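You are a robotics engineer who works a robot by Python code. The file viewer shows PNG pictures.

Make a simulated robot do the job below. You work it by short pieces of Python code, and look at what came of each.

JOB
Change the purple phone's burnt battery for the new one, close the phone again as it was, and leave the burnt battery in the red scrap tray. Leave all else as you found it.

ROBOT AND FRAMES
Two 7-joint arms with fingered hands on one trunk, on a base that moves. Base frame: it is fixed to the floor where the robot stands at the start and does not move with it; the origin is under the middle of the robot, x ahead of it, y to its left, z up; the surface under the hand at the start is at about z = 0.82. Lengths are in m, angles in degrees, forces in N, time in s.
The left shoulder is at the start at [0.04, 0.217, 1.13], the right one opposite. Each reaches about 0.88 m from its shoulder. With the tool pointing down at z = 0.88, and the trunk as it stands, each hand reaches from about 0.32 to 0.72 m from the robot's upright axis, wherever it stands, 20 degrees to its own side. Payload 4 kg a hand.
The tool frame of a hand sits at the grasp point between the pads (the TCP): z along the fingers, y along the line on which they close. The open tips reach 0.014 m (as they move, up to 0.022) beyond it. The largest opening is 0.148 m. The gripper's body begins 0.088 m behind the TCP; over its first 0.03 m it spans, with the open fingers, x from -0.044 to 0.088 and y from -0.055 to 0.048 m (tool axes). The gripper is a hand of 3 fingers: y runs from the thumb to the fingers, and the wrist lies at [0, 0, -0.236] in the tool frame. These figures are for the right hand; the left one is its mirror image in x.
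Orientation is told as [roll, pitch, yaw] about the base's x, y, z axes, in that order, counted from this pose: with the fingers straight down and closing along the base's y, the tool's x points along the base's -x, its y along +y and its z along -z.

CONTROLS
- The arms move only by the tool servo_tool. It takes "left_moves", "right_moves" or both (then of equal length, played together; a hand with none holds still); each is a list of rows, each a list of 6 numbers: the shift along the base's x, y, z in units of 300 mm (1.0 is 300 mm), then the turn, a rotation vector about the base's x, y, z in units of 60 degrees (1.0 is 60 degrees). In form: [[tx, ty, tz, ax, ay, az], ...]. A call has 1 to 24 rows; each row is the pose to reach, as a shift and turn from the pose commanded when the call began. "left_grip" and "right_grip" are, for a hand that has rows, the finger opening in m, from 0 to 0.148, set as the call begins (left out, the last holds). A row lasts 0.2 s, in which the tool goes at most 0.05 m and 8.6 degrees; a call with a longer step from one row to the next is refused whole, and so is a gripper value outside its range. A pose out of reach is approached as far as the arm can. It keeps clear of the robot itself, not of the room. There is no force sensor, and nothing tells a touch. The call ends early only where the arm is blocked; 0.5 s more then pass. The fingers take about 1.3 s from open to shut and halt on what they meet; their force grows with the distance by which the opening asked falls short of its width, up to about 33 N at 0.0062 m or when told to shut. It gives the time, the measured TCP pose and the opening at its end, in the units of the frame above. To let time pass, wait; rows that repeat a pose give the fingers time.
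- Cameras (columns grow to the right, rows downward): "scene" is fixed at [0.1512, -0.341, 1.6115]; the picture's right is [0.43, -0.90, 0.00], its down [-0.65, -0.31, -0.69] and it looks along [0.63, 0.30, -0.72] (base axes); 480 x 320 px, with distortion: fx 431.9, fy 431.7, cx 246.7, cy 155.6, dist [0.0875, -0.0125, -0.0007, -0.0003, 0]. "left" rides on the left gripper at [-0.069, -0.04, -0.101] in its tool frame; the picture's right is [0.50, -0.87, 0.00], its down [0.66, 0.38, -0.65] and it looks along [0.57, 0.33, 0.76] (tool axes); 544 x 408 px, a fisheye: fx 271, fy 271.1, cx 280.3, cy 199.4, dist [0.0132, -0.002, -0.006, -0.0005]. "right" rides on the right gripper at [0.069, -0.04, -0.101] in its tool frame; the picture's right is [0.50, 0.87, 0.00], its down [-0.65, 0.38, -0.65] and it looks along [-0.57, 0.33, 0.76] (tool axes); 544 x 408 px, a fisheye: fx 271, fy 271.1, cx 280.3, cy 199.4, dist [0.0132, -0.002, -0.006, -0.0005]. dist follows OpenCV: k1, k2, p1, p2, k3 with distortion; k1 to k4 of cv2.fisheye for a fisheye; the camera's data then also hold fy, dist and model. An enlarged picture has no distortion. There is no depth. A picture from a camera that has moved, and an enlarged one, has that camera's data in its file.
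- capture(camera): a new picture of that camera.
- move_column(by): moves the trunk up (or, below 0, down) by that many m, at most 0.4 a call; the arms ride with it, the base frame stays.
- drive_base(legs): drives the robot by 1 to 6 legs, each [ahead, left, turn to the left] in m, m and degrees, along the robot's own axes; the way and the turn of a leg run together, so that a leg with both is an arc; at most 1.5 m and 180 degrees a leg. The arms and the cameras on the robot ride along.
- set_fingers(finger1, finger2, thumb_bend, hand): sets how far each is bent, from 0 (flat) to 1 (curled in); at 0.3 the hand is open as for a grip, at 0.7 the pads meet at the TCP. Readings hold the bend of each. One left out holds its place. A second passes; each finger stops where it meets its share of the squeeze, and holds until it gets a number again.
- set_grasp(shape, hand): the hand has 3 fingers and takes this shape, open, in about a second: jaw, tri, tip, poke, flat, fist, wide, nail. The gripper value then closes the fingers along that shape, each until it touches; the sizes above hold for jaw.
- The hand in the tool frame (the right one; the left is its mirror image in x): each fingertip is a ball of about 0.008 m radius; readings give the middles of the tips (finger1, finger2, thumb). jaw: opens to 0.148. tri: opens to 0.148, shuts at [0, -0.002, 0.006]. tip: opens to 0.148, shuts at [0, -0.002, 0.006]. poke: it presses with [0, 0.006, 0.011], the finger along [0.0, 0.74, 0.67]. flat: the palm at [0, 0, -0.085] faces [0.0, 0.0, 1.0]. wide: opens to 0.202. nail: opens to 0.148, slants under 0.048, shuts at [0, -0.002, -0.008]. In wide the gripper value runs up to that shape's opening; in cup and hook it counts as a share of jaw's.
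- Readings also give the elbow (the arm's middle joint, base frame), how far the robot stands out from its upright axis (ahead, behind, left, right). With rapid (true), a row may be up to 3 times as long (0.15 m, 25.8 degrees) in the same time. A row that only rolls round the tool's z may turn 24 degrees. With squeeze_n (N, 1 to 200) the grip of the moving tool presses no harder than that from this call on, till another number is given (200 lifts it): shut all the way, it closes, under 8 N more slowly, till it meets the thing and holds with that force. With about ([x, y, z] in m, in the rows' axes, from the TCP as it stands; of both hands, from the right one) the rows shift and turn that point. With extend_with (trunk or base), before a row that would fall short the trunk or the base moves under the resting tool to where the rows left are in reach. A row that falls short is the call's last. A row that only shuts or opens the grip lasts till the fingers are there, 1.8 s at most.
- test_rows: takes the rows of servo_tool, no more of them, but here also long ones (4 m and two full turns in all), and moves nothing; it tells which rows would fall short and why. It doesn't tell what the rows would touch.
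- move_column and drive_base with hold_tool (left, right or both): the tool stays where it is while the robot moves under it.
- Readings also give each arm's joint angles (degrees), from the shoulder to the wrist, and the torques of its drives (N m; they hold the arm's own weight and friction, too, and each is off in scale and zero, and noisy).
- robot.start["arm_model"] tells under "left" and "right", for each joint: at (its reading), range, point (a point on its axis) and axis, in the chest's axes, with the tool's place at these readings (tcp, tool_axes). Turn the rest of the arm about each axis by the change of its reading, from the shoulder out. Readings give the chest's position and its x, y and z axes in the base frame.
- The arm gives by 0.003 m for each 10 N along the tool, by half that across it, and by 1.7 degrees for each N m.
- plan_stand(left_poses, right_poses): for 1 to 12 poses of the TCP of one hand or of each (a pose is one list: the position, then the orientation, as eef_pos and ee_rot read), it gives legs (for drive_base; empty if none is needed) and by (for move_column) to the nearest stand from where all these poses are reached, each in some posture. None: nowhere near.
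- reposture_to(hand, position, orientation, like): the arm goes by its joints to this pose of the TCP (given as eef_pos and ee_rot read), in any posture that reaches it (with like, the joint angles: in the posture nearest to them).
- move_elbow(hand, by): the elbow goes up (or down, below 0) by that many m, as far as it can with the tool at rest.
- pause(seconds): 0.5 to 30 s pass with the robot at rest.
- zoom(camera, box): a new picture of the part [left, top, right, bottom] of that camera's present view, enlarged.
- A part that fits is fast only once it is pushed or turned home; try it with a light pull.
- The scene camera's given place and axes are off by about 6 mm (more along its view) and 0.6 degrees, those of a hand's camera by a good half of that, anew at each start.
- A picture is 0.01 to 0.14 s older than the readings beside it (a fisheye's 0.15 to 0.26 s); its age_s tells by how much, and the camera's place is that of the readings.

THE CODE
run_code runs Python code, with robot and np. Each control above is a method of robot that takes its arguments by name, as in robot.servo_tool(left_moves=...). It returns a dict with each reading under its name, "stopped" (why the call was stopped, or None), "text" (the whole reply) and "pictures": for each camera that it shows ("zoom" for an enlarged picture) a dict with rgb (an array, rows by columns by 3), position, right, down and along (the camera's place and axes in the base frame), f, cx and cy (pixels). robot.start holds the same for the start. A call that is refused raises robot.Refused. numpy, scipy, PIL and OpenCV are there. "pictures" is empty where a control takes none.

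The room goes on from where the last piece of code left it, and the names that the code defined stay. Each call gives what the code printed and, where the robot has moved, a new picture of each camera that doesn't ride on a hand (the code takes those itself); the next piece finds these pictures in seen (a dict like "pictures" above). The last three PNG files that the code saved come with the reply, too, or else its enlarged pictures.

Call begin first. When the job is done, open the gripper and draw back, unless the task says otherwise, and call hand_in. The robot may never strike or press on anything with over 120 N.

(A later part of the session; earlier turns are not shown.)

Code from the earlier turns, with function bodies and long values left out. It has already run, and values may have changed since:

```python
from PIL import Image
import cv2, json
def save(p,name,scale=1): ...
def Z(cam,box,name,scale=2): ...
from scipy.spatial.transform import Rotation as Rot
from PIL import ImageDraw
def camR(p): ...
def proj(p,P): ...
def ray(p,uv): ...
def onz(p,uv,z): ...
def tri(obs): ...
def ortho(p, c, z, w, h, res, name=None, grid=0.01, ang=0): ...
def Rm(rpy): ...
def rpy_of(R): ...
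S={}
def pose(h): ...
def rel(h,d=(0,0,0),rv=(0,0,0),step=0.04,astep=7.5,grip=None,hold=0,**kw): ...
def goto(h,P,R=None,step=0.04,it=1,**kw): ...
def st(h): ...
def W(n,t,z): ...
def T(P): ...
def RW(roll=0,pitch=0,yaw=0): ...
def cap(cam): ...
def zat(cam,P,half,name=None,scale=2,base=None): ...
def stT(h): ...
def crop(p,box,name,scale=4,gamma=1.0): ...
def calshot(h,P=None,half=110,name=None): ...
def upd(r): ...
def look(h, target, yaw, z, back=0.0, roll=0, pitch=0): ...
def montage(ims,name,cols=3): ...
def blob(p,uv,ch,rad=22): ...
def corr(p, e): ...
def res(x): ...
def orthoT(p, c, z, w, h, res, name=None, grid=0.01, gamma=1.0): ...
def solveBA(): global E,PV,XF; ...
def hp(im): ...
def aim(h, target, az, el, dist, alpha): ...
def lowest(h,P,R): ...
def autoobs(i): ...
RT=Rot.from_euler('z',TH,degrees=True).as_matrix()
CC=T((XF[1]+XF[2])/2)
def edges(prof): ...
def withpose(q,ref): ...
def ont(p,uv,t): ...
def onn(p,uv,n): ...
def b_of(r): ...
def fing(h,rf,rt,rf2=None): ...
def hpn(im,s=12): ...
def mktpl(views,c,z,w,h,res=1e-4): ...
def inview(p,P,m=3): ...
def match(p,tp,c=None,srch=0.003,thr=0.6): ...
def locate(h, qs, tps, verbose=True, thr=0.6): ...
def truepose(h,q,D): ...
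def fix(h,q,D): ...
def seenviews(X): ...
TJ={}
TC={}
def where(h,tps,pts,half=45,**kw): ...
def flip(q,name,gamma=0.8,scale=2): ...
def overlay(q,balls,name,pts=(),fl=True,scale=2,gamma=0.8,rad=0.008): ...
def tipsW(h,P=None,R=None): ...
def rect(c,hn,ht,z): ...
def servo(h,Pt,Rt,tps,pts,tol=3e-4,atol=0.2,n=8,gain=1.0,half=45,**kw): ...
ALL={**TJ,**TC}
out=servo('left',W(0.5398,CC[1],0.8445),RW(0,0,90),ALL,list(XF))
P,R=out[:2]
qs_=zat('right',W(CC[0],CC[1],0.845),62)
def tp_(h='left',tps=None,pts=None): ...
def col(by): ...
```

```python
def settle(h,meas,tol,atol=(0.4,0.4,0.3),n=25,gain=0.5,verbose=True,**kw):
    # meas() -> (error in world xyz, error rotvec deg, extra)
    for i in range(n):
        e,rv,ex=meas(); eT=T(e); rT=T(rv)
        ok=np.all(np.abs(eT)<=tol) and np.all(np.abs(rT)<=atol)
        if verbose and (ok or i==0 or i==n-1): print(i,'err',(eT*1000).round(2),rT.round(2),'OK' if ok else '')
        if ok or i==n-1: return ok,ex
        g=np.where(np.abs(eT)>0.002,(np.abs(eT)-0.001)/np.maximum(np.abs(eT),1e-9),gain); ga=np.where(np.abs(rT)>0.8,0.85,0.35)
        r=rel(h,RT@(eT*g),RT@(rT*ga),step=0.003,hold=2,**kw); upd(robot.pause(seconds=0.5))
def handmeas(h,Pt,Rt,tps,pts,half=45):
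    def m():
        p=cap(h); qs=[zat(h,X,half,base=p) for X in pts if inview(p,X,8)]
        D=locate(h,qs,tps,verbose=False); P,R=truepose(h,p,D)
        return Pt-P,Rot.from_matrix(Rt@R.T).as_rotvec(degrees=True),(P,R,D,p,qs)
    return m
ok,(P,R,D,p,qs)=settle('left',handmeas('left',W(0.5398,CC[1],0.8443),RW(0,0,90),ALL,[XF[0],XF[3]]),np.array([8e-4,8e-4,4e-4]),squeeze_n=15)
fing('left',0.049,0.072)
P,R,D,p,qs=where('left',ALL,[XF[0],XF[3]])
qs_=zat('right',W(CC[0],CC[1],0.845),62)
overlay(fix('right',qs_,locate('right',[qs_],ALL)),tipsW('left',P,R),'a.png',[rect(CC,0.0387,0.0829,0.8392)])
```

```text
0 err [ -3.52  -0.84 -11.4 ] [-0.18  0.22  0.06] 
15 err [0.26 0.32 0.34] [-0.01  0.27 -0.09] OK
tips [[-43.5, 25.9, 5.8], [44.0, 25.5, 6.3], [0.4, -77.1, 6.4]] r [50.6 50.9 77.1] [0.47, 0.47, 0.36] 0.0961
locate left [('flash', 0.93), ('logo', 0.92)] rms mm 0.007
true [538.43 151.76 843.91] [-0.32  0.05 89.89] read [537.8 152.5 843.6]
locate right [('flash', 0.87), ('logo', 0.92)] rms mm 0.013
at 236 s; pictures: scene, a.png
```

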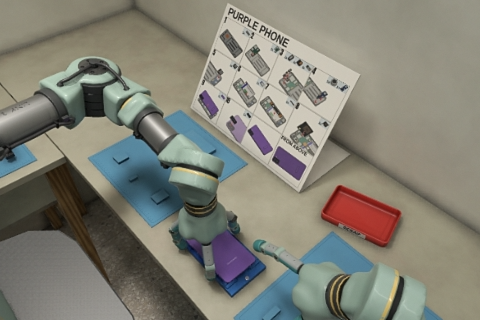

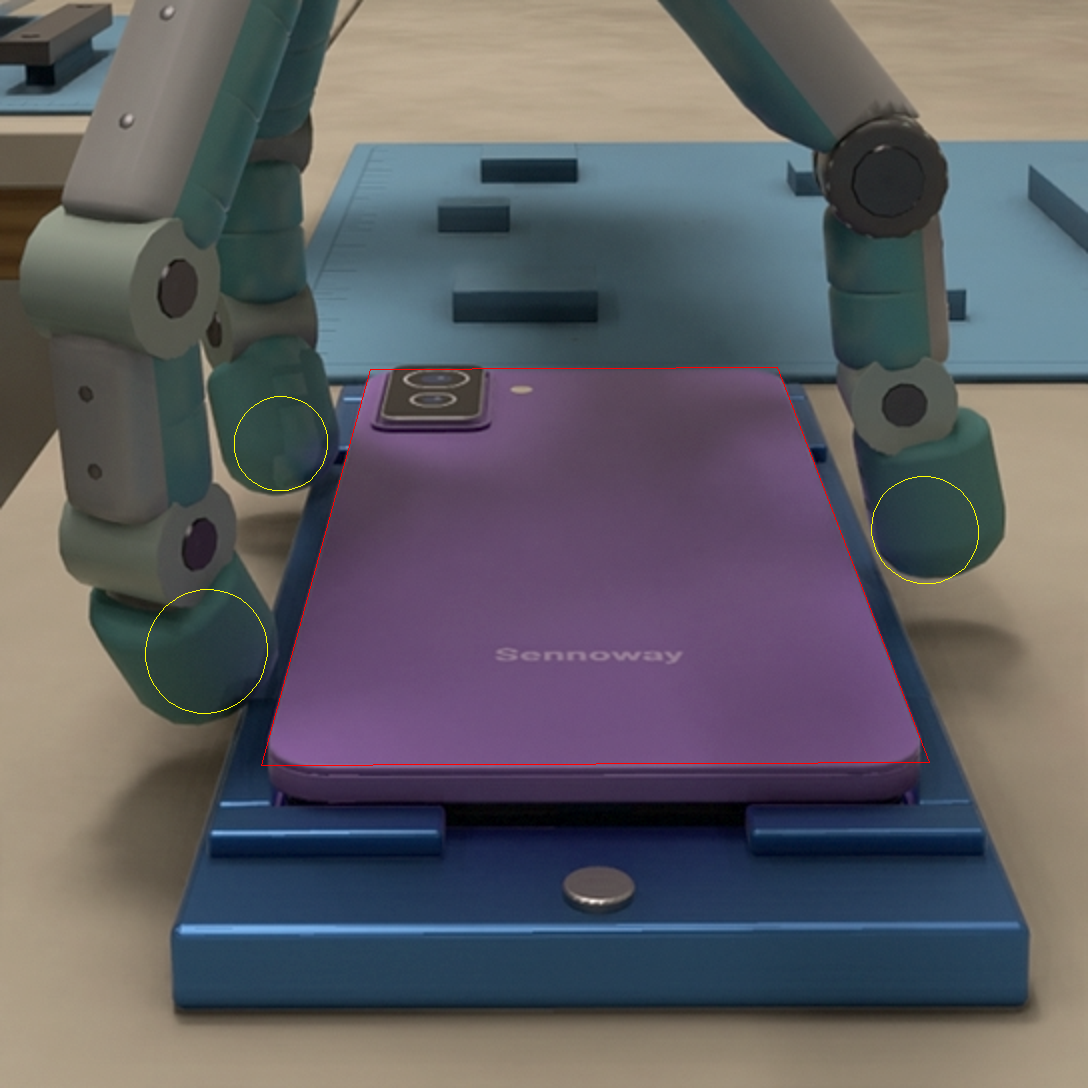

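```python
upd(robot.pause(seconds=0.6)); print(S['left_fingertips'],S['left_bend'])
fing('left',0.040,0.064)
upd(robot.pause(seconds=1.0)); print(S['left_fingertips'],S['left_bend'],S['left_grip_width'])
P,R,D,p,qs=where('left',ALL,[XF[0],XF[3]])
print(np.array([T(x) for x in tipsW('left',P,R)])*1000)
qs_=zat('right',W(CC[0],CC[1],0.845),62)
overlay(fix('right',qs_,locate('right',[qs_],ALL)),tipsW('left',P,R),'a.png',[rect(CC,0.0387,0.0829,0.8392)])
save(p,'b.png',2); print(S['text'])
```

```text
[[-0.0435, 0.0259, 0.0058], [0.0451, 0.0248, 0.0063], [0.0004, -0.0771, 0.0064]] [0.47, 0.46, 0.36]
tips [[-36.3, 23.9, 6.8], [36.8, 23.8, 5.6], [0.5, -69.8, 5.5]] r [43.5 43.8 69.8] [0.5, 0.51, 0.39] 0.0858
[[-0.0363, 0.0239, 0.0068], [0.0366, 0.0238, 0.0068], [0.0005, -0.0698, 0.0055]] [0.5, 0.51, 0.41] 0.0857
locate left [('flash', 0.94), ('logo', 0.92)] rms mm 0.006
true [537.32 152.85 842.79] [ 0.03  0.17 90.03] read [535.7 152.8 843.7]
[[513.3944 189.1187 835.9021]
 [513.5379 116.219  836.114 ]
 [607.117  152.3783 837.2567]]
locate right [('flash', 0.87), ('logo', 0.93)] rms mm 0.012
time: 238.7
left_eef_pos: [0.5542, -0.0563, 0.8437]
left_ee_rot: [0.1, 0.2, 68.3]
left_grip_width: 0.0857
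left_shape: fingers
left_bend: [0.5, 0.51, 0.41]
left_fingertips: [[-0.0363, 0.0239, 0.0068], [0.0366, 0.0238, 0.0068], [0.0005, -0.0698, 0.0055]]
left_joint angles: [83.4, 19.3, -95.6, 110.1, -130.4, 102.3, 59.5]
left_joint torques: [19.3, 0.26, 5.55, -0.7, -1.5, -0.85, -0.06]
left_elbow: [0.633, 0.2132, 1.1121]
right_eef_pos: [0.5062, -0.245, 0.9305]
right_ee_rot: [23.2, -34.1, 31.1]
right_grip_width: 0.1465
right_shape: jaw
right_bend: [0.3, 0.3, 0.31]
right_fingertips: [[0.0708, 0.0417, 0.0055], [-0.0703, 0.0412, 0.0061], [-0.0001, -0.0811, 0.0061]]
right_joint angles: [59.3, 55.8, -56.0, 112.8, -101.9, 85.6, 54.7]
right_joint torques: [14.55, 4.73, 6.5, 1.81, 0.46, -0.16, -0.05]
right_elbow: [0.1972, -0.4906, 1.0519]
trunk travel left (down, up): [-0.326, 0.18]
robot x, y, heading: [0.1569, 0.0674, -21.3]
stands out: [0.525, 0.276, 0.366, 0.584]
chest position: [0.1607, 0.0658, 1.1543]
chest axes: [[0.9302, -0.3671, -0.0034], [0.3671, 0.9302, 0.001], [0.0028, -0.0022, 1.0]]
at 239 s; pictures: scene, a.png, b.png
```

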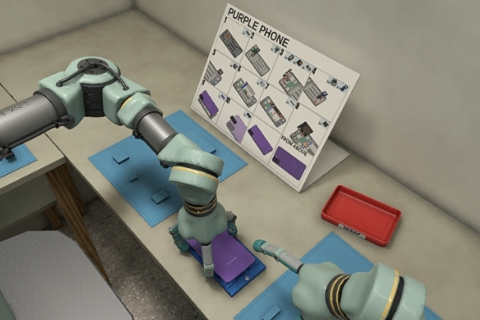

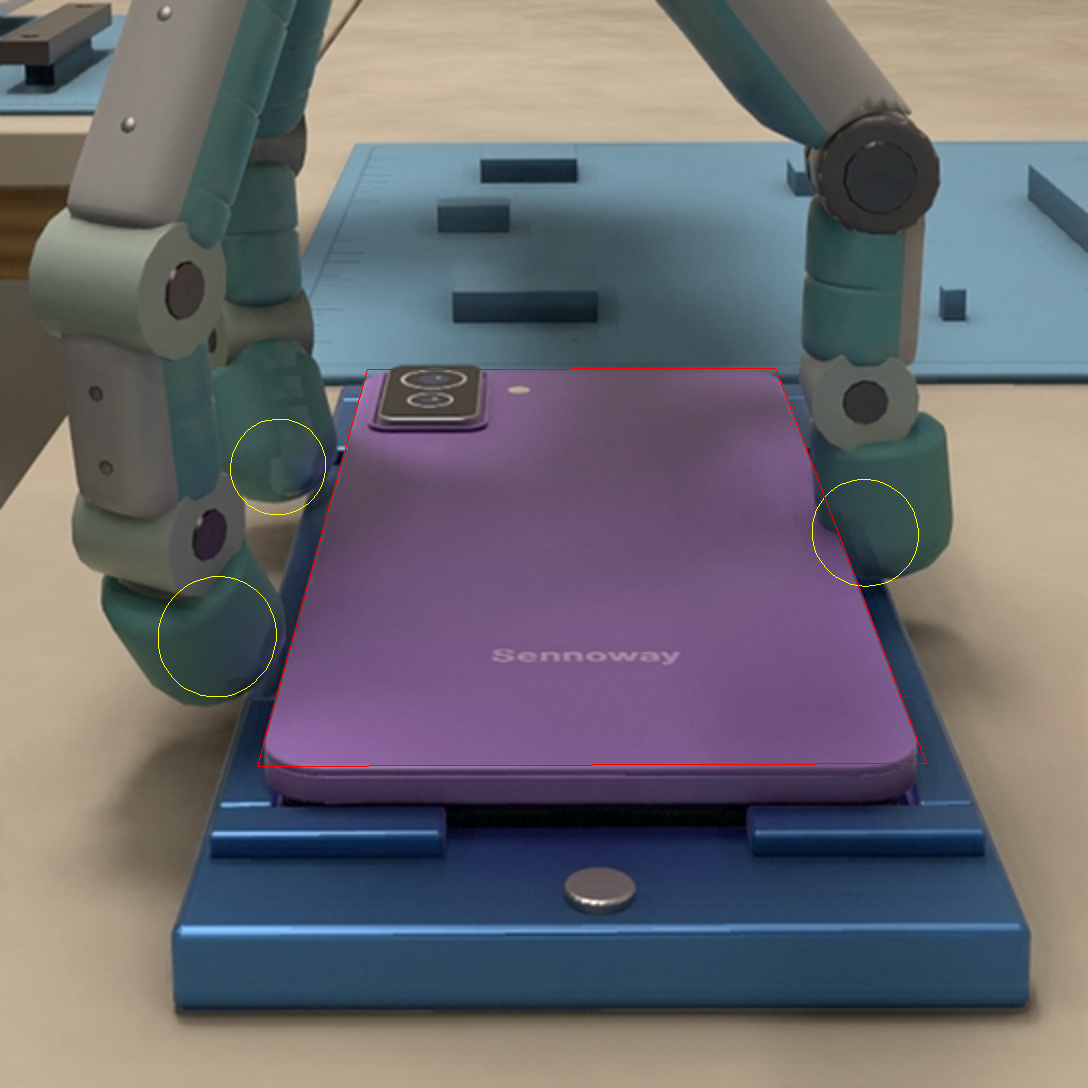

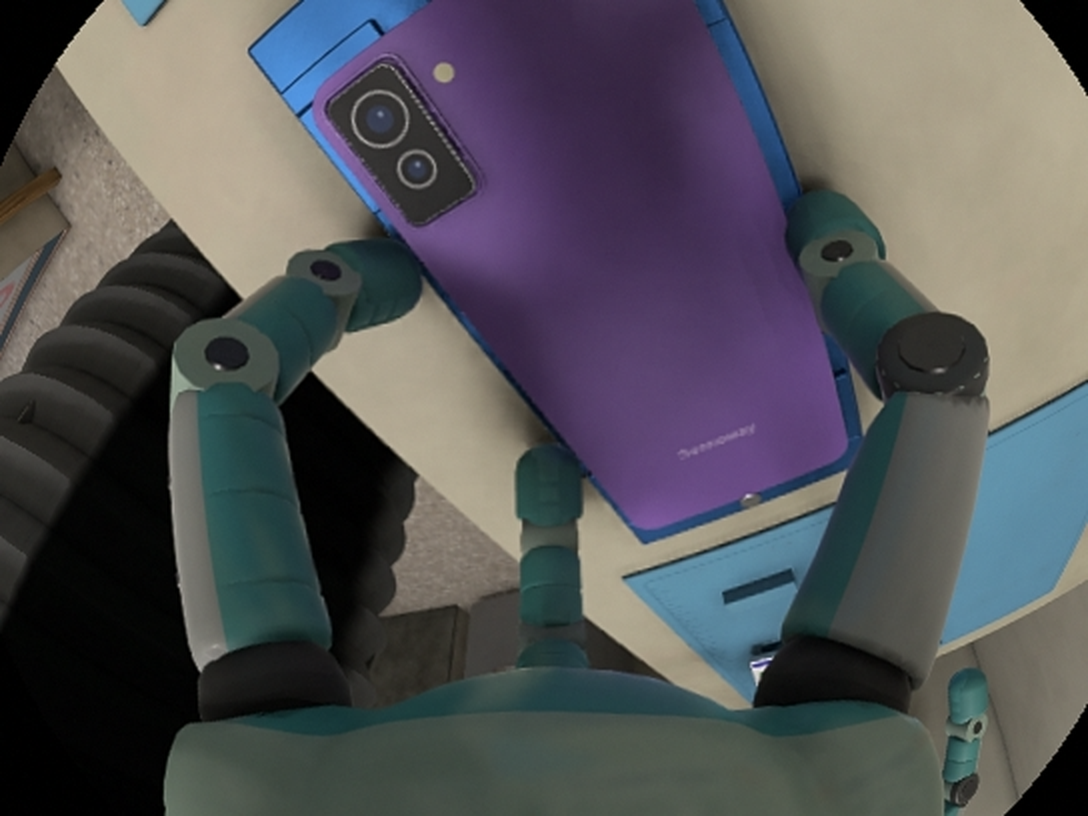

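```python
fing('left',0.054,0.076); upd(robot.pause(seconds=0.6))
ok,(P,R,D,p,qs)=settle('left',handmeas('left',W(0.5398,CC[1],0.8456),RW(0,0,90),ALL,[XF[0],XF[3]]),np.array([8e-4,1e-3,4e-4]))
fing('left',0.038,0.064)
upd(robot.pause(seconds=1.0)); print(S['left_fingertips'],S['left_bend'],S['left_grip_width'],S['left_joint torques'])
P,R,D,p,qs=where('left',ALL,[XF[0],XF[3]])
print(np.array([T(x) for x in tipsW('left',P,R)])*1000)
qs_=zat('right',W(CC[0],CC[1],0.845),62)
overlay(fix('right',qs_,locate('right',[qs_],ALL)),tipsW('left',P,R),'a.png',[rect(CC,0.0387,0.0829,0.8392)])
```

```text
tips [[-47.3, 26.6, 6.5], [47.4, 27.4, 6.8], [-0.6, -79.2, 6.3]] r [54.3 54.7 79.2] [0.45, 0.45, 0.34] 0.102
0 err [0.76 0.13 2.12] [-0.21  0.25  0.03] 
24 err [ 1.89  0.07 -0.36] [-0.02  0.08  0.01] 
tips [[-30.8, 19.1, 5.4], [31.8, 18.3, 5.2], [0.1, -69.5, 6.1]] r [36.2 36.7 69.5] [0.55, 0.55, 0.39] 0.0795
[[-0.0308, 0.0191, 0.0054], [0.0318, 0.0183, 0.0052], [-0.0001, -0.0712, 0.0058]] [0.55, 0.55, 0.39] 0.0796 [16.76, -0.69, 4.62, 1.18, -0.2, -0.2, -0.02]
locate left [('flash', 0.94), ('logo', 0.92)] rms mm 0.008
true [537.81 153.76 845.67] [-0.22 -0.01 89.98] read [537.6 154.1 846.4]
[[518.7372 184.5676 840.2017]
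 [519.517  121.9673 840.3919]
 [609.0285 153.8396 840.1397]]
locate right [('flash', 0.88), ('logo', 0.91)] rms mm 0.036
at 273 s; pictures: scene, a.png
```

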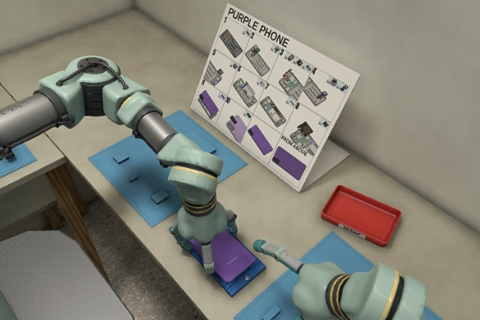

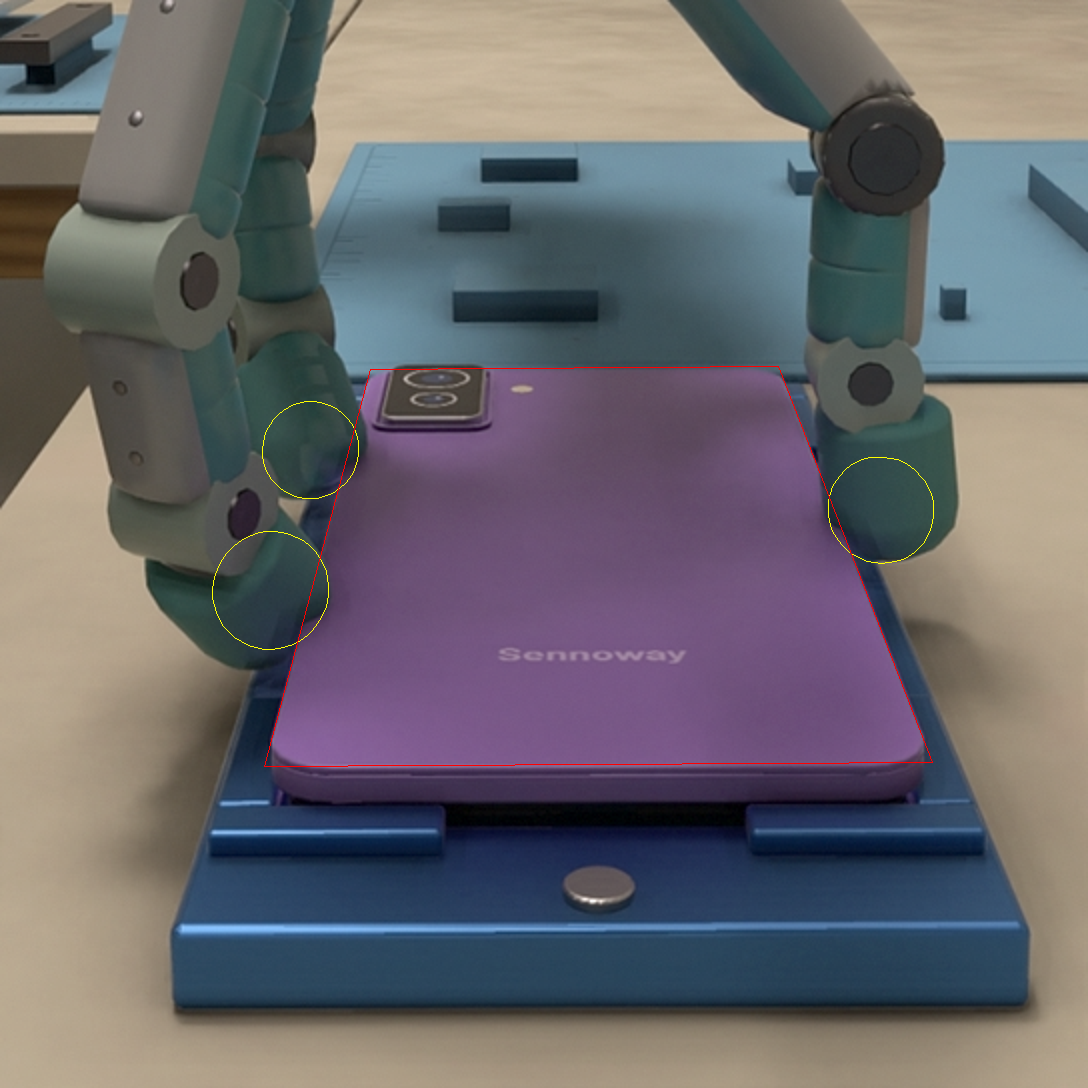

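```python
def side(name,X=None,half=62,cam='right'):
    q=zat(cam,W(CC[0],CC[1],0.845) if X is None else X,half); flip(q,name); return q
def state(h): print('ntz',(T(pose(h)[0])*1000).round(1),rpy_of(RT.T@pose(h)[1]).round(1),'tips',(np.array(S[h+'_fingertips'])*1000).round(1).tolist(),'tq',S[h+'_joint torques'])
rel('left',W(0,0,0.003),step=0.001,hold=2); upd(robot.pause(seconds=0.5)); state('left')
side('a.png')
```

```text
ntz [538.1 153.7 849.1] [-0.2  0.  90. ] tips [[-30.5, 17.6, 5.5], [32.2, 17.9, 5.3], [-0.2, -68.6, 6.2]] tq [17.89, -0.73, 5.05, 1.28, -0.32, -0.25, 0.07]
at 275 s; pictures: scene, a.png
```

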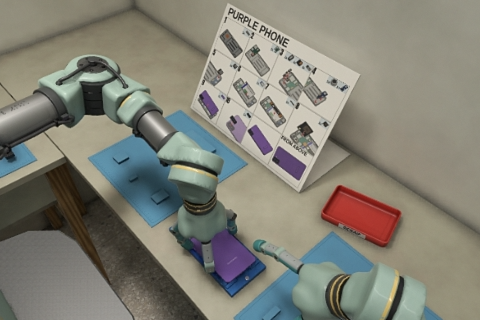

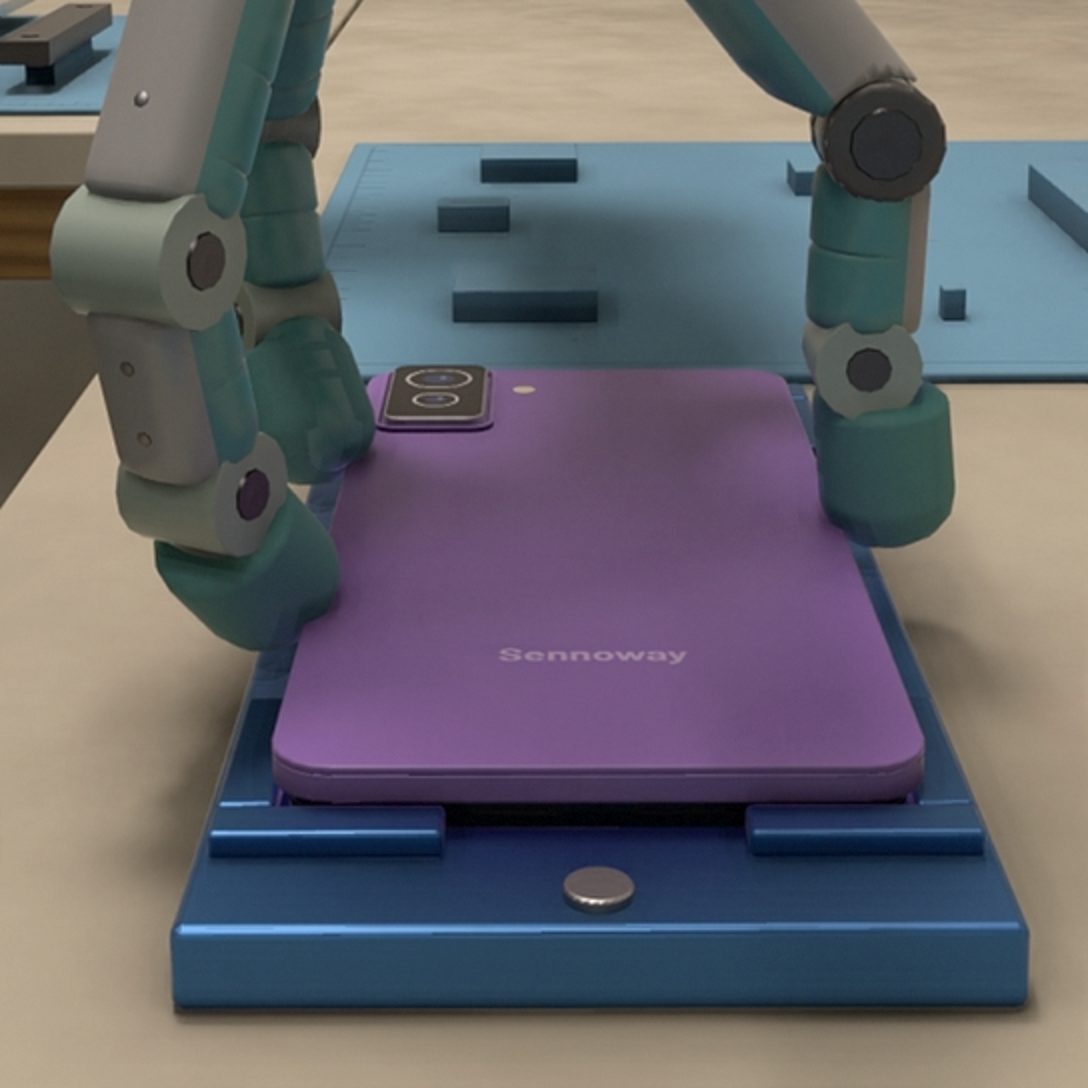

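```python
fing('left',0.056,0.076); upd(robot.pause(seconds=0.6)); state('left')
ok,(P,R,D,p,qs)=settle('left',handmeas('left',W(0.5398,CC[1],0.8447),RW(0,0,90),ALL,[XF[0],XF[3]]),np.array([1.2e-3,1.5e-3,3e-4]),squeeze_n=30,gain=0.4)
state('left')
fing('left',0.025,0.052)
upd(robot.pause(seconds=1.0)); state('left')
P,R,D,p,qs=where('left',ALL,[XF[0],XF[3]])
print(np.array([T(x) for x in tipsW('left',P,R)])*1000)
qs_=zat('right',W(CC[0],CC[1],0.845),62)
overlay(fix('right',qs_,locate('right',[qs_],ALL)),tipsW('left',P,R),'a.png',[rect(CC,0.0387,0.0829,0.8392)])
```

```text
tips [[-48.8, 28.3, 6.3], [49.2, 27.6, 6.1], [0.2, -81.2, 4.8]] r [56.4 56.4 81.2] [0.44, 0.44, 0.34] 0.1041
ntz [538.3 153.5 848.8] [-0.1  0.  90. ] tips [[-48.8, 28.3, 6.3], [49.2, 27.6, 6.1], [0.5, -79.5, 6.7]] tq [17.59, -0.55, 5.29, 1.26, -0.04, -0.07, -0.03]
0 err [ 1.35 -0.1  -5.05] [0.05 0.1  0.01] 
5 err [ 1.17 -0.75  0.01] [-0.04  0.08 -0.09] OK
ntz [538.9 153.9 844.6] [-0.1  0.  90. ] tips [[-48.8, 28.3, 6.3], [49.2, 27.6, 6.1], [0.5, -78.4, 6.5]] tq [17.06, -0.5, 4.96, 1.0, 0.01, -0.09, -0.05]
tips [[-32.7, 27.4, 8.1], [32.9, 27.2, 8.8], [-0.3, -64.7, 6.8]] r [42.7 42.7 64.7] [0.51, 0.51, 0.42] 0.083
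ntz [541.4 154.3 844.7] [ 0.2 -0.1 90. ] tips [[-32.7, 27.4, 8.1], [32.9, 27.2, 8.8], [-0.3, -64.7, 6.8]] tq [16.3, -1.92, 4.44, 2.62, 0.85, 0.31, 0.04]
locate left [('flash', 0.93), ('logo', 0.87)] rms mm 0.006
true [542.96 154.66 844.75] [ 0.13 -0.11 90.06] read [541.4 154.3 844.7]
[[515.5024 187.3412 836.7739]
 [515.7718 121.7429 835.9462]
 [607.6402 155.039  837.7992]]
locate right [('flash', 0.86), ('logo', 0.82)] rms mm 0.034
at 285 s; pictures: scene, a.png
```

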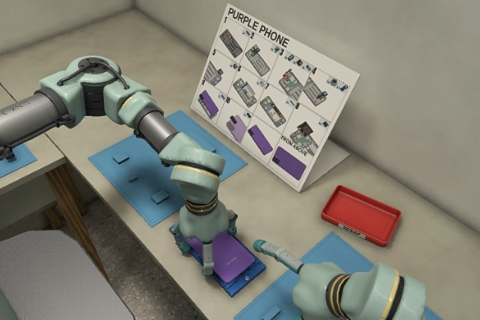

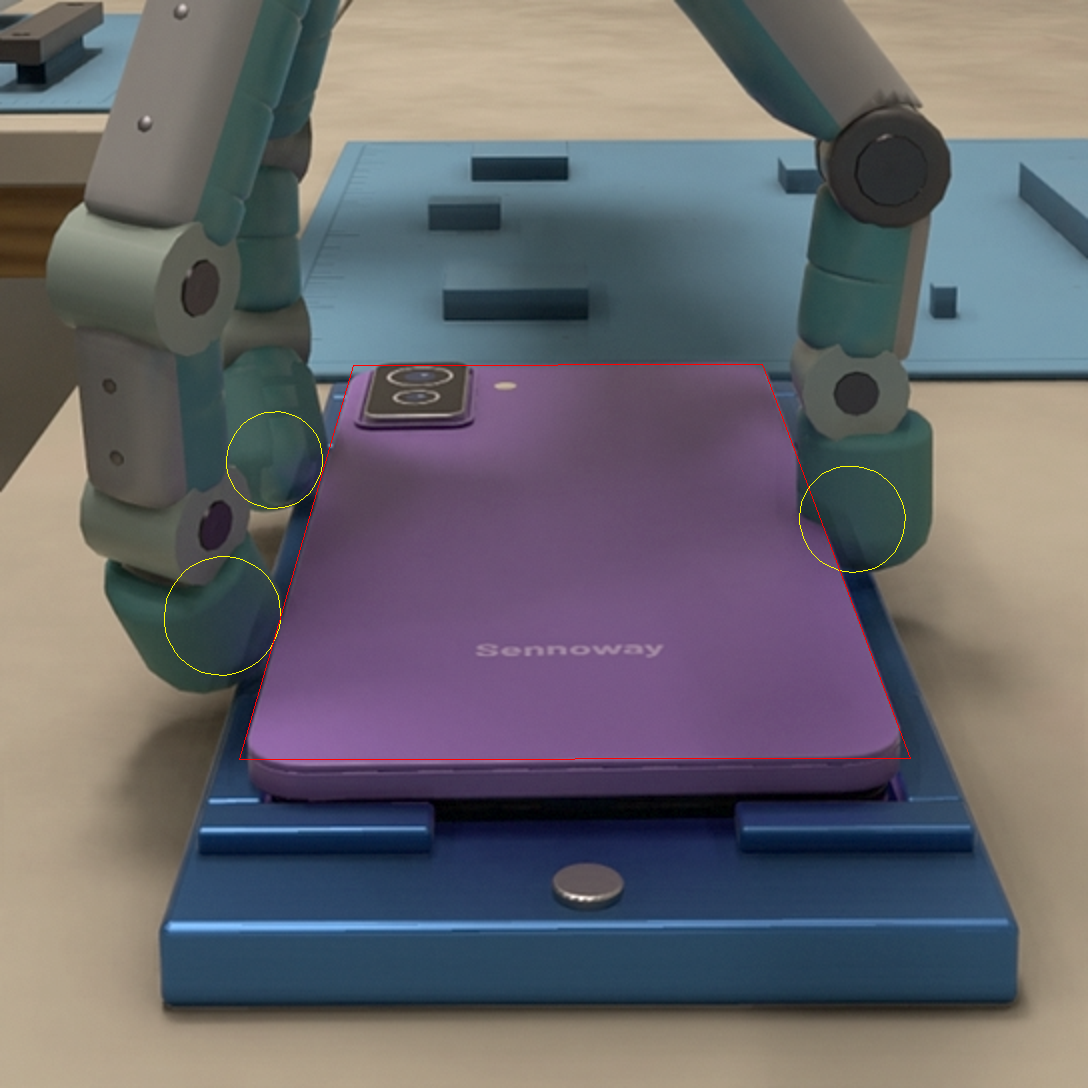

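```python
rel('left',W(0,0,0.002),step=0.001,hold=2); upd(robot.pause(seconds=0.5)); state('left'); print(S['robot x, y, heading'])
side('a.png')
```

```text
ntz [541.4 154.6 844.9] [ 0.   0.  90.1] tips [[-32.7, 27.4, 8.1], [32.9, 27.2, 8.8], [-0.3, -64.7, 6.8]] tq [18.04, -0.33, 5.31, 3.09, 0.93, 0.57, 0.03]
[0.1569, 0.0673, -21.3]
at 287 s; pictures: scene, a.png
```

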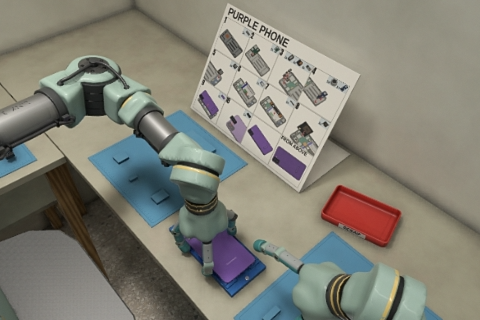

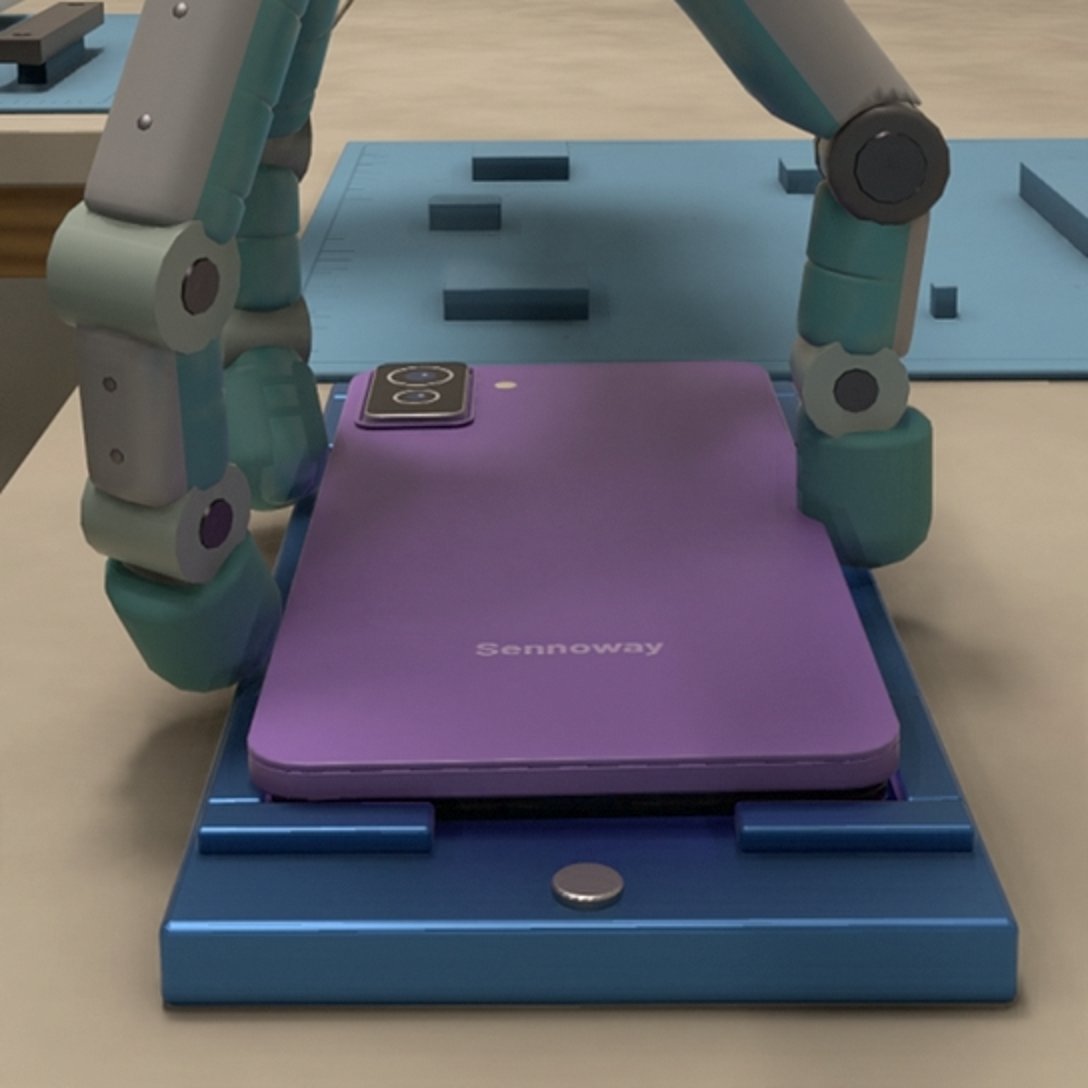

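```python
q=zat('right',W(CC[0]+0.015,0.072,0.834),36); flip(q,'a.png',0.5)
```

```text
at 287 s; pictures: a.png
```

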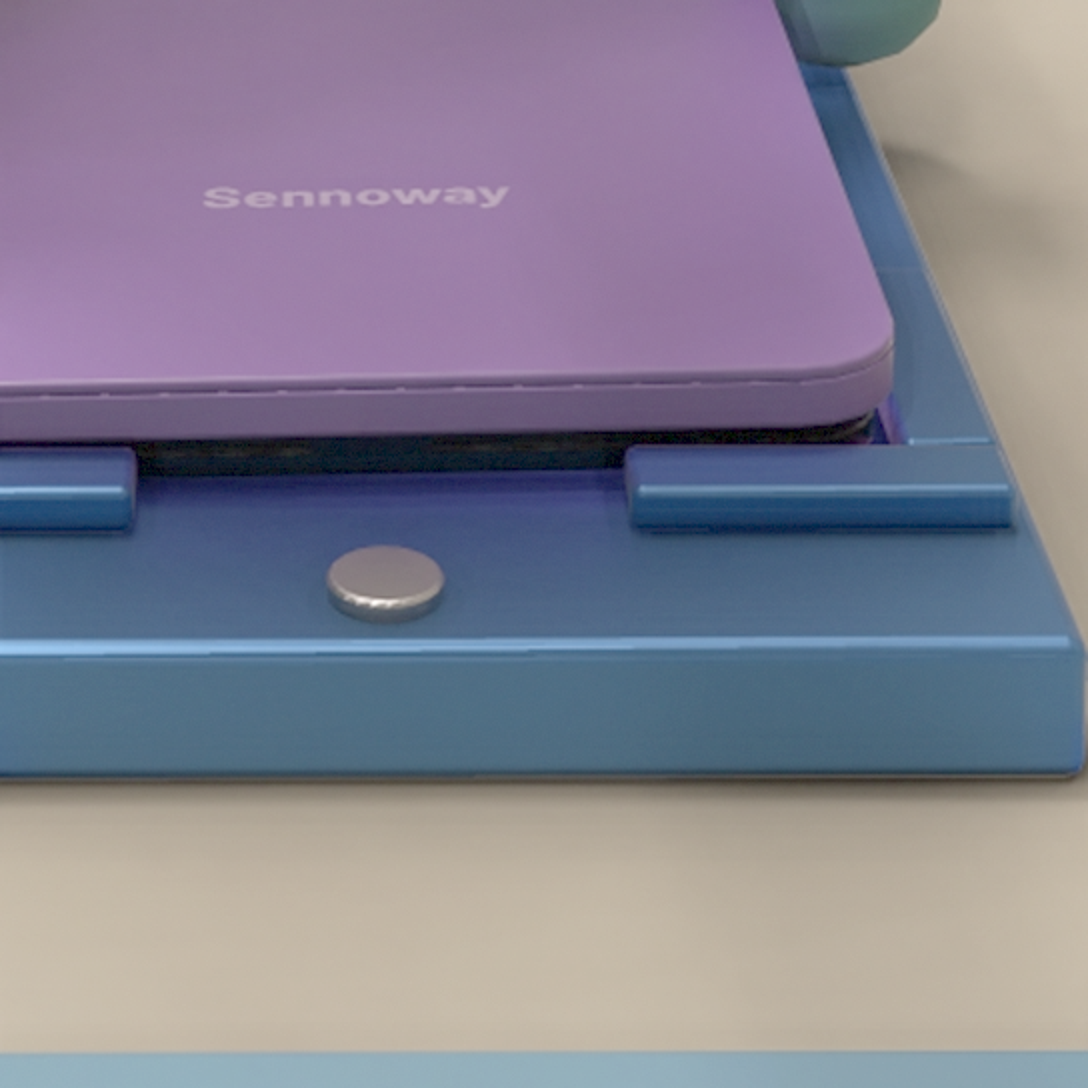

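```python
rel('left',W(0,0,-0.002),step=0.001,hold=2)
fing('left',0.056,0.078); upd(robot.pause(seconds=0.6)); state('left')
q=zat('right',W(CC[0]+0.015,0.072,0.834),36); flip(q,'a.png',0.5)
rel('left',W(0,0,0.085),step=0.02); rel('left',W(0.02,0,0)); upd(robot.pause(seconds=0.6))
P,R,D,p,qs=where('left',TJ,list(XF))
for q in qs:
    for k,tp in TC.items():
        m=match(fix('left',q,D),tp)
        if m: print(k,((m[0]-tp['c'])*1000).round(2),m[1])
```

```text
tips [[-48.4, 29.0, 6.8], [48.2, 29.0, 6.4], [0.2, -79.4, 6.2]] r [56.4 56.3 79.4] [0.44, 0.44, 0.34] 0.1035
ntz [538.5 154.5 846. ] [ 0.1  0.  90.1] tips [[-48.2, 27.5, 5.5], [48.1, 27.8, 5.9], [0.2, -79.4, 6.2]] tq [17.8, -0.41, 4.91, 1.69, -0.01, -0.07, -0.08]
locate left [('SR', 0.89), ('SR', 0.89)] rms mm 0.007
true [558.82 156.25 931.2 ] [ 0.17  0.01 90.06] read [559.6 156.3 931. ]
flash [-0.92  0.19  0.  ] 0.929038405418396
logo [-0.96  0.05  0.  ] 0.9296219944953918
logo [-0.94  0.05  0.  ] 0.9295420050621033
at 293 s; pictures: scene, a.png
```

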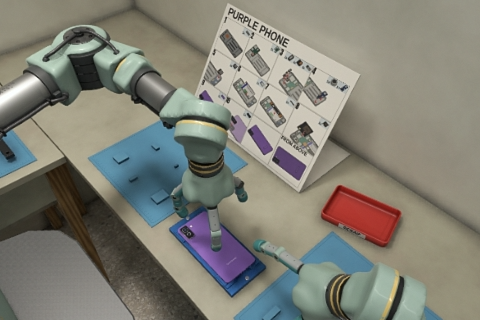

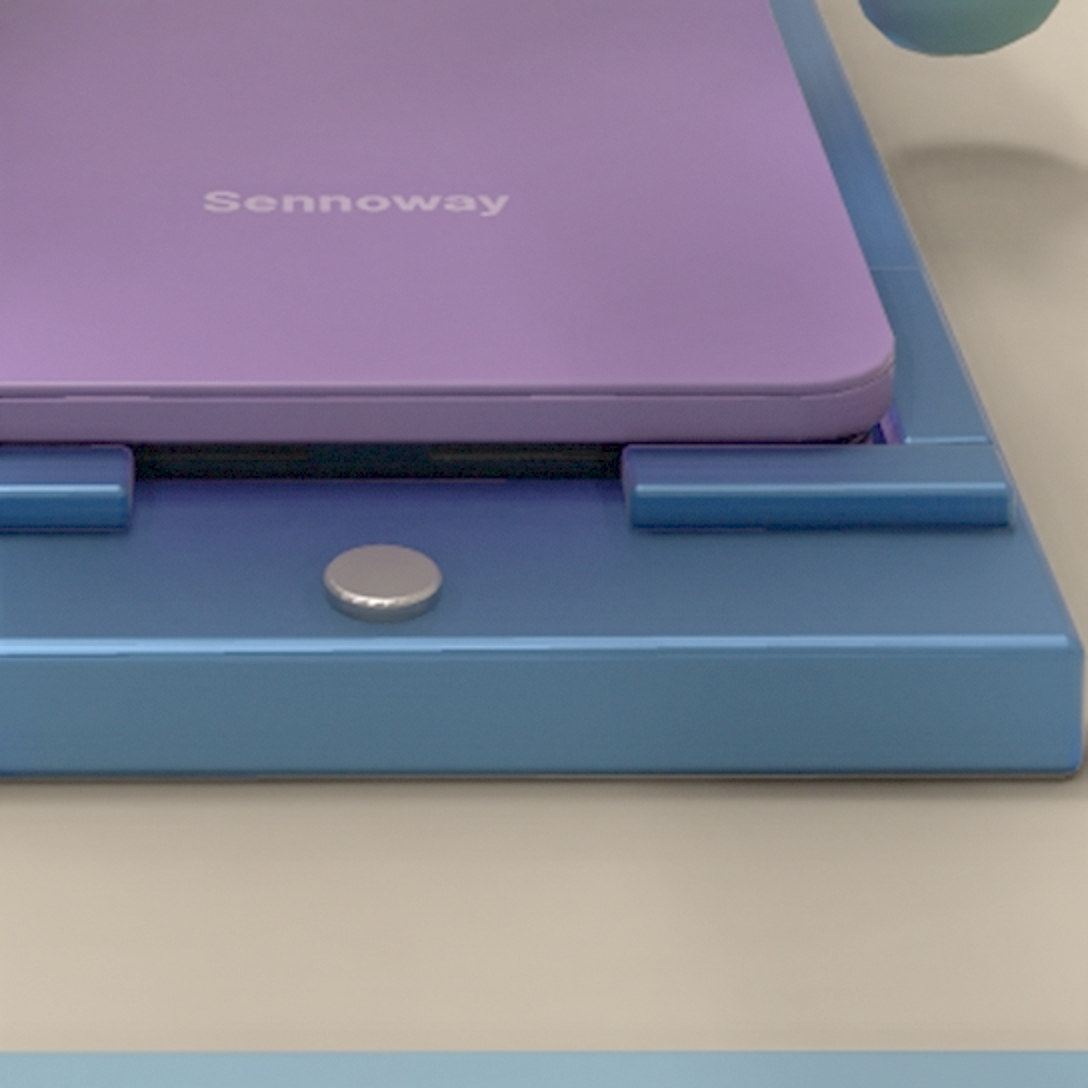

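```python
# the hand's pose is measured relative to the cover (flash and logo), so nominal cover coordinates hold
goto('left',W(0.538,CC[1],0.858),RW(0,0,90),step=0.02)
ok,(P,R,D,p,qs)=settle('left',handmeas('left',W(0.5390,CC[1],0.8465),RW(0,0,90),ALL if 0 else TC,[XF[0],XF[3]]),np.array([1e-3,1.5e-3,6e-4]),squeeze_n=20,gain=0.4)
fing('left',0.045,0.070); upd(robot.pause(seconds=0.6)); state('left')
ok,(P,R,D,p,qs)=settle('left',handmeas('left',W(0.5390,CC[1],0.8447),RW(0,0,90),TC,[XF[0],XF[3]]),np.array([1.2e-3,1.5e-3,4e-4]),gain=0.4,n=8)
state('left'); print(np.array([T(x) for x in tipsW('left',P,R)])*1000)
qs_=zat('right',W(CC[0],CC[1],0.845),62)
overlay(fix('right',qs_,locate('right',[qs_],TC)),tipsW('left',P,R),'a.png',[rect(CC,0.0387,0.0829,0.8392)])
```

```text
0 err [ -1.07   1.36 -11.5 ] [ 0.02  0.06 -0.17] 
2 err [ 0.86 -0.47  0.59] [-0.04 -0.09 -0.09] OK
tips [[-38.9, 23.2, 6.6], [40.5, 23.1, 5.4], [0.4, -72.9, 5.5]] r [45.3 46.6 72.9] [0.5, 0.5, 0.38] 0.0881
ntz [537.9 153.1 845.9] [ 0.1  0.  90.1] tips [[-38.9, 23.2, 6.6], [40.5, 23.1, 5.4], [0.4, -72.9, 5.5]] tq [17.31, -0.49, 5.24, 1.01, 0.04, -0.09, -0.06]
0 err [ 0.9  -0.42 -1.19] [-0.04 -0.09 -0.09] 
7 err [ 0.02  0.7  -0.66] [ 0.21 -0.2   0.12] 
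ntz [538.7 152.9 844.6] [ 0.2  0.2 89.7] tips [[-43.7, 22.4, 3.9], [39.1, 22.0, 5.2], [0.3, -73.0, 5.7]] tq [16.04, 0.13, 4.5, 1.17, -0.32, -0.36, 0.02]
[[516.6647 196.5444 841.3771]
 [516.8822 113.7395 840.3803]
 [611.9629 152.332  839.4001]]
locate right [('flash', 0.87), ('logo', 0.93)] rms mm 0.029
at 310 s; pictures: scene, a.png
```

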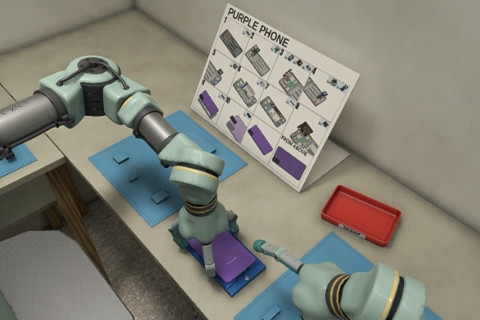

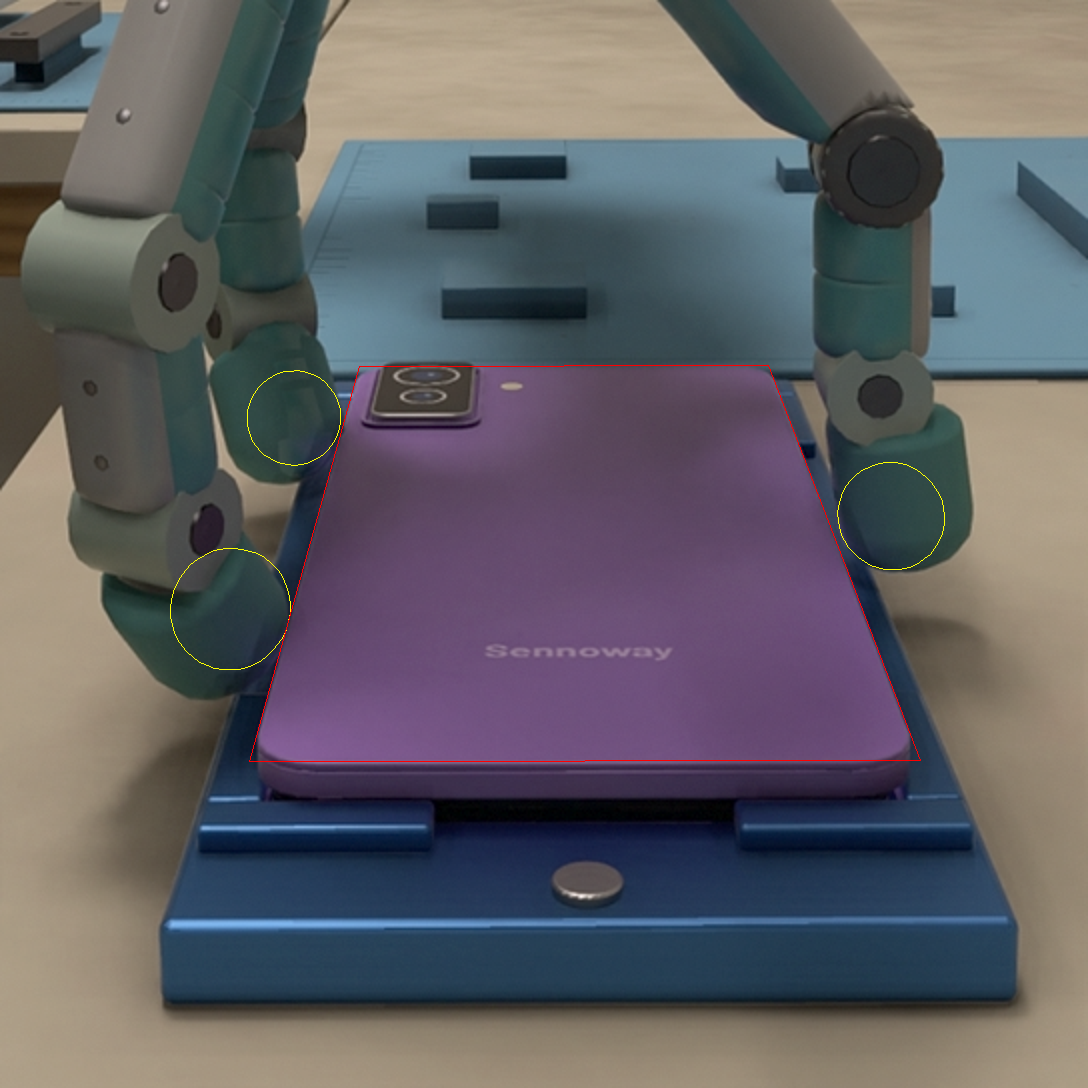

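```python
rel('left',W(0,0,0.002)); fing('left',0.056,0.078)
goto('left',W(0.545,0.16,0.96),RW(0,0,90),step=0.02); upd(robot.pause(seconds=0.6))
P,R=aim('right',W(0.575,0.16,0.955),90,0,0.27,32); print(T(P),lowest('right',P,R),rpy_of(RT.T@R))
print(robot.test_rows(right_moves=[list((P-pose('right')[0])/0.3)+list(Rot.from_matrix(R@pose('right')[1].T).as_rotvec(degrees=True)/60)])['text'])
```

```text
tips [[-47.7, 28.3, 5.7], [48.1, 28.1, 6.2], [-0.1, -81.6, 5.7]] r [55.5 55.7 81.6] [0.44, 0.44, 0.33] 0.104
[0.5749 0.0179 0.9691] [0.9222 1.0265 0.9222 0.925 ] [ 38.6663 -47.2587  42.5463]
every row is in reach
right fingertips at the last pose, as now bent (base frame): [[0.471, -0.184, 0.931], [0.56, -0.15, 1.035], [0.603, -0.236, 0.932]]
at 314 s; pictures: scene
```

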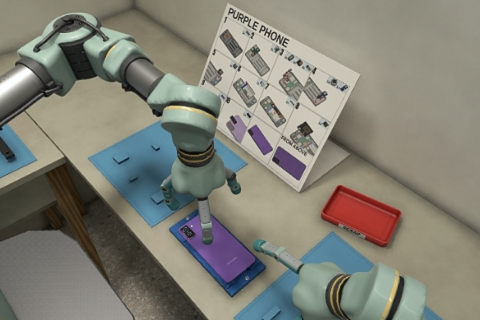

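```python
OBSPOSE=pose('right')
P,R=aim('right',W(0.575,0.16,0.955),90,0,0.29,32); goto('right',P,R); stT('right')
def sideplane(q,t,c,w,h,res,gamma=0.7):
    # picture in the plane t=const: right=+n, up=+z
    Wd=int(round(w/res));H=int(round(h/res)); u,v=np.meshgrid(np.arange(Wd),np.arange(H))
    P=np.stack([c[0]+(u-Wd/2)*res,np.full(u.shape,t),c[1]-(v-H/2)*res],-1)@RT.T
    uv=proj(q,P).astype(np.float32); im=cv2.remap(np.asarray(q['rgb']).astype(np.uint8),uv[...,0],uv[...,1],cv2.INTER_CUBIC)
    return ((im/255.)**gamma*255).astype(np.uint8)
def thumbshot(lab):
    upd(robot.pause(seconds=0.8)); X=tipsW('left')[2]; c=T(X); q=corr(zat('right',X+[0,0,0.005],36),E['right'])
    im=sideplane(q,c[1],(c[0],c[2]+0.008),0.05,0.05,1e-4); I=Image.fromarray(im); Dr=ImageDraw.Draw(I,'RGBA')
    for k in range(0,500,50): Dr.line([(k,0),(k,500)],fill=(255,255,0,50)); Dr.line([(0,k+30),(500,k+30)],fill=(255,255,0,50))
    Dr.ellipse([170,250,330,410],outline=(255,0,0)); Dr.text((5,5),lab+str((np.array(S['left_fingertips'][2])*1000).round(1)),fill=(255,0,0)); return np.array(I)
ims=[]
upd(robot.set_grasp(shape='jaw',hand='left'))
for g in [0.13,0.10,0.075,0.05,0.025]:
    rel('left',grip=g,hold=2); ims.append(thumbshot('jaw %.3f '%g))
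upd(robot.set_grasp(shape='nail',hand='left'))
for g in [0.06,0.05,0.035,0.015]:
    rel('left',grip=g,hold=2); ims.append(thumbshot('nail %.3f '%g))
montage(ims,'a.png')
flip(zat('right',W(0.545,0.16,0.98),60),'b.png')
```

```text
right ntz [0.5746 0.0007 0.9696] rpyT [ 38.5  -47.4   42.92] w 0.1465 q [52.1, 52.5, -47.1, 109.4, -88.6, 76.3, 50.7] t 316.4
at 340 s; pictures: scene, a.png, b.png
```

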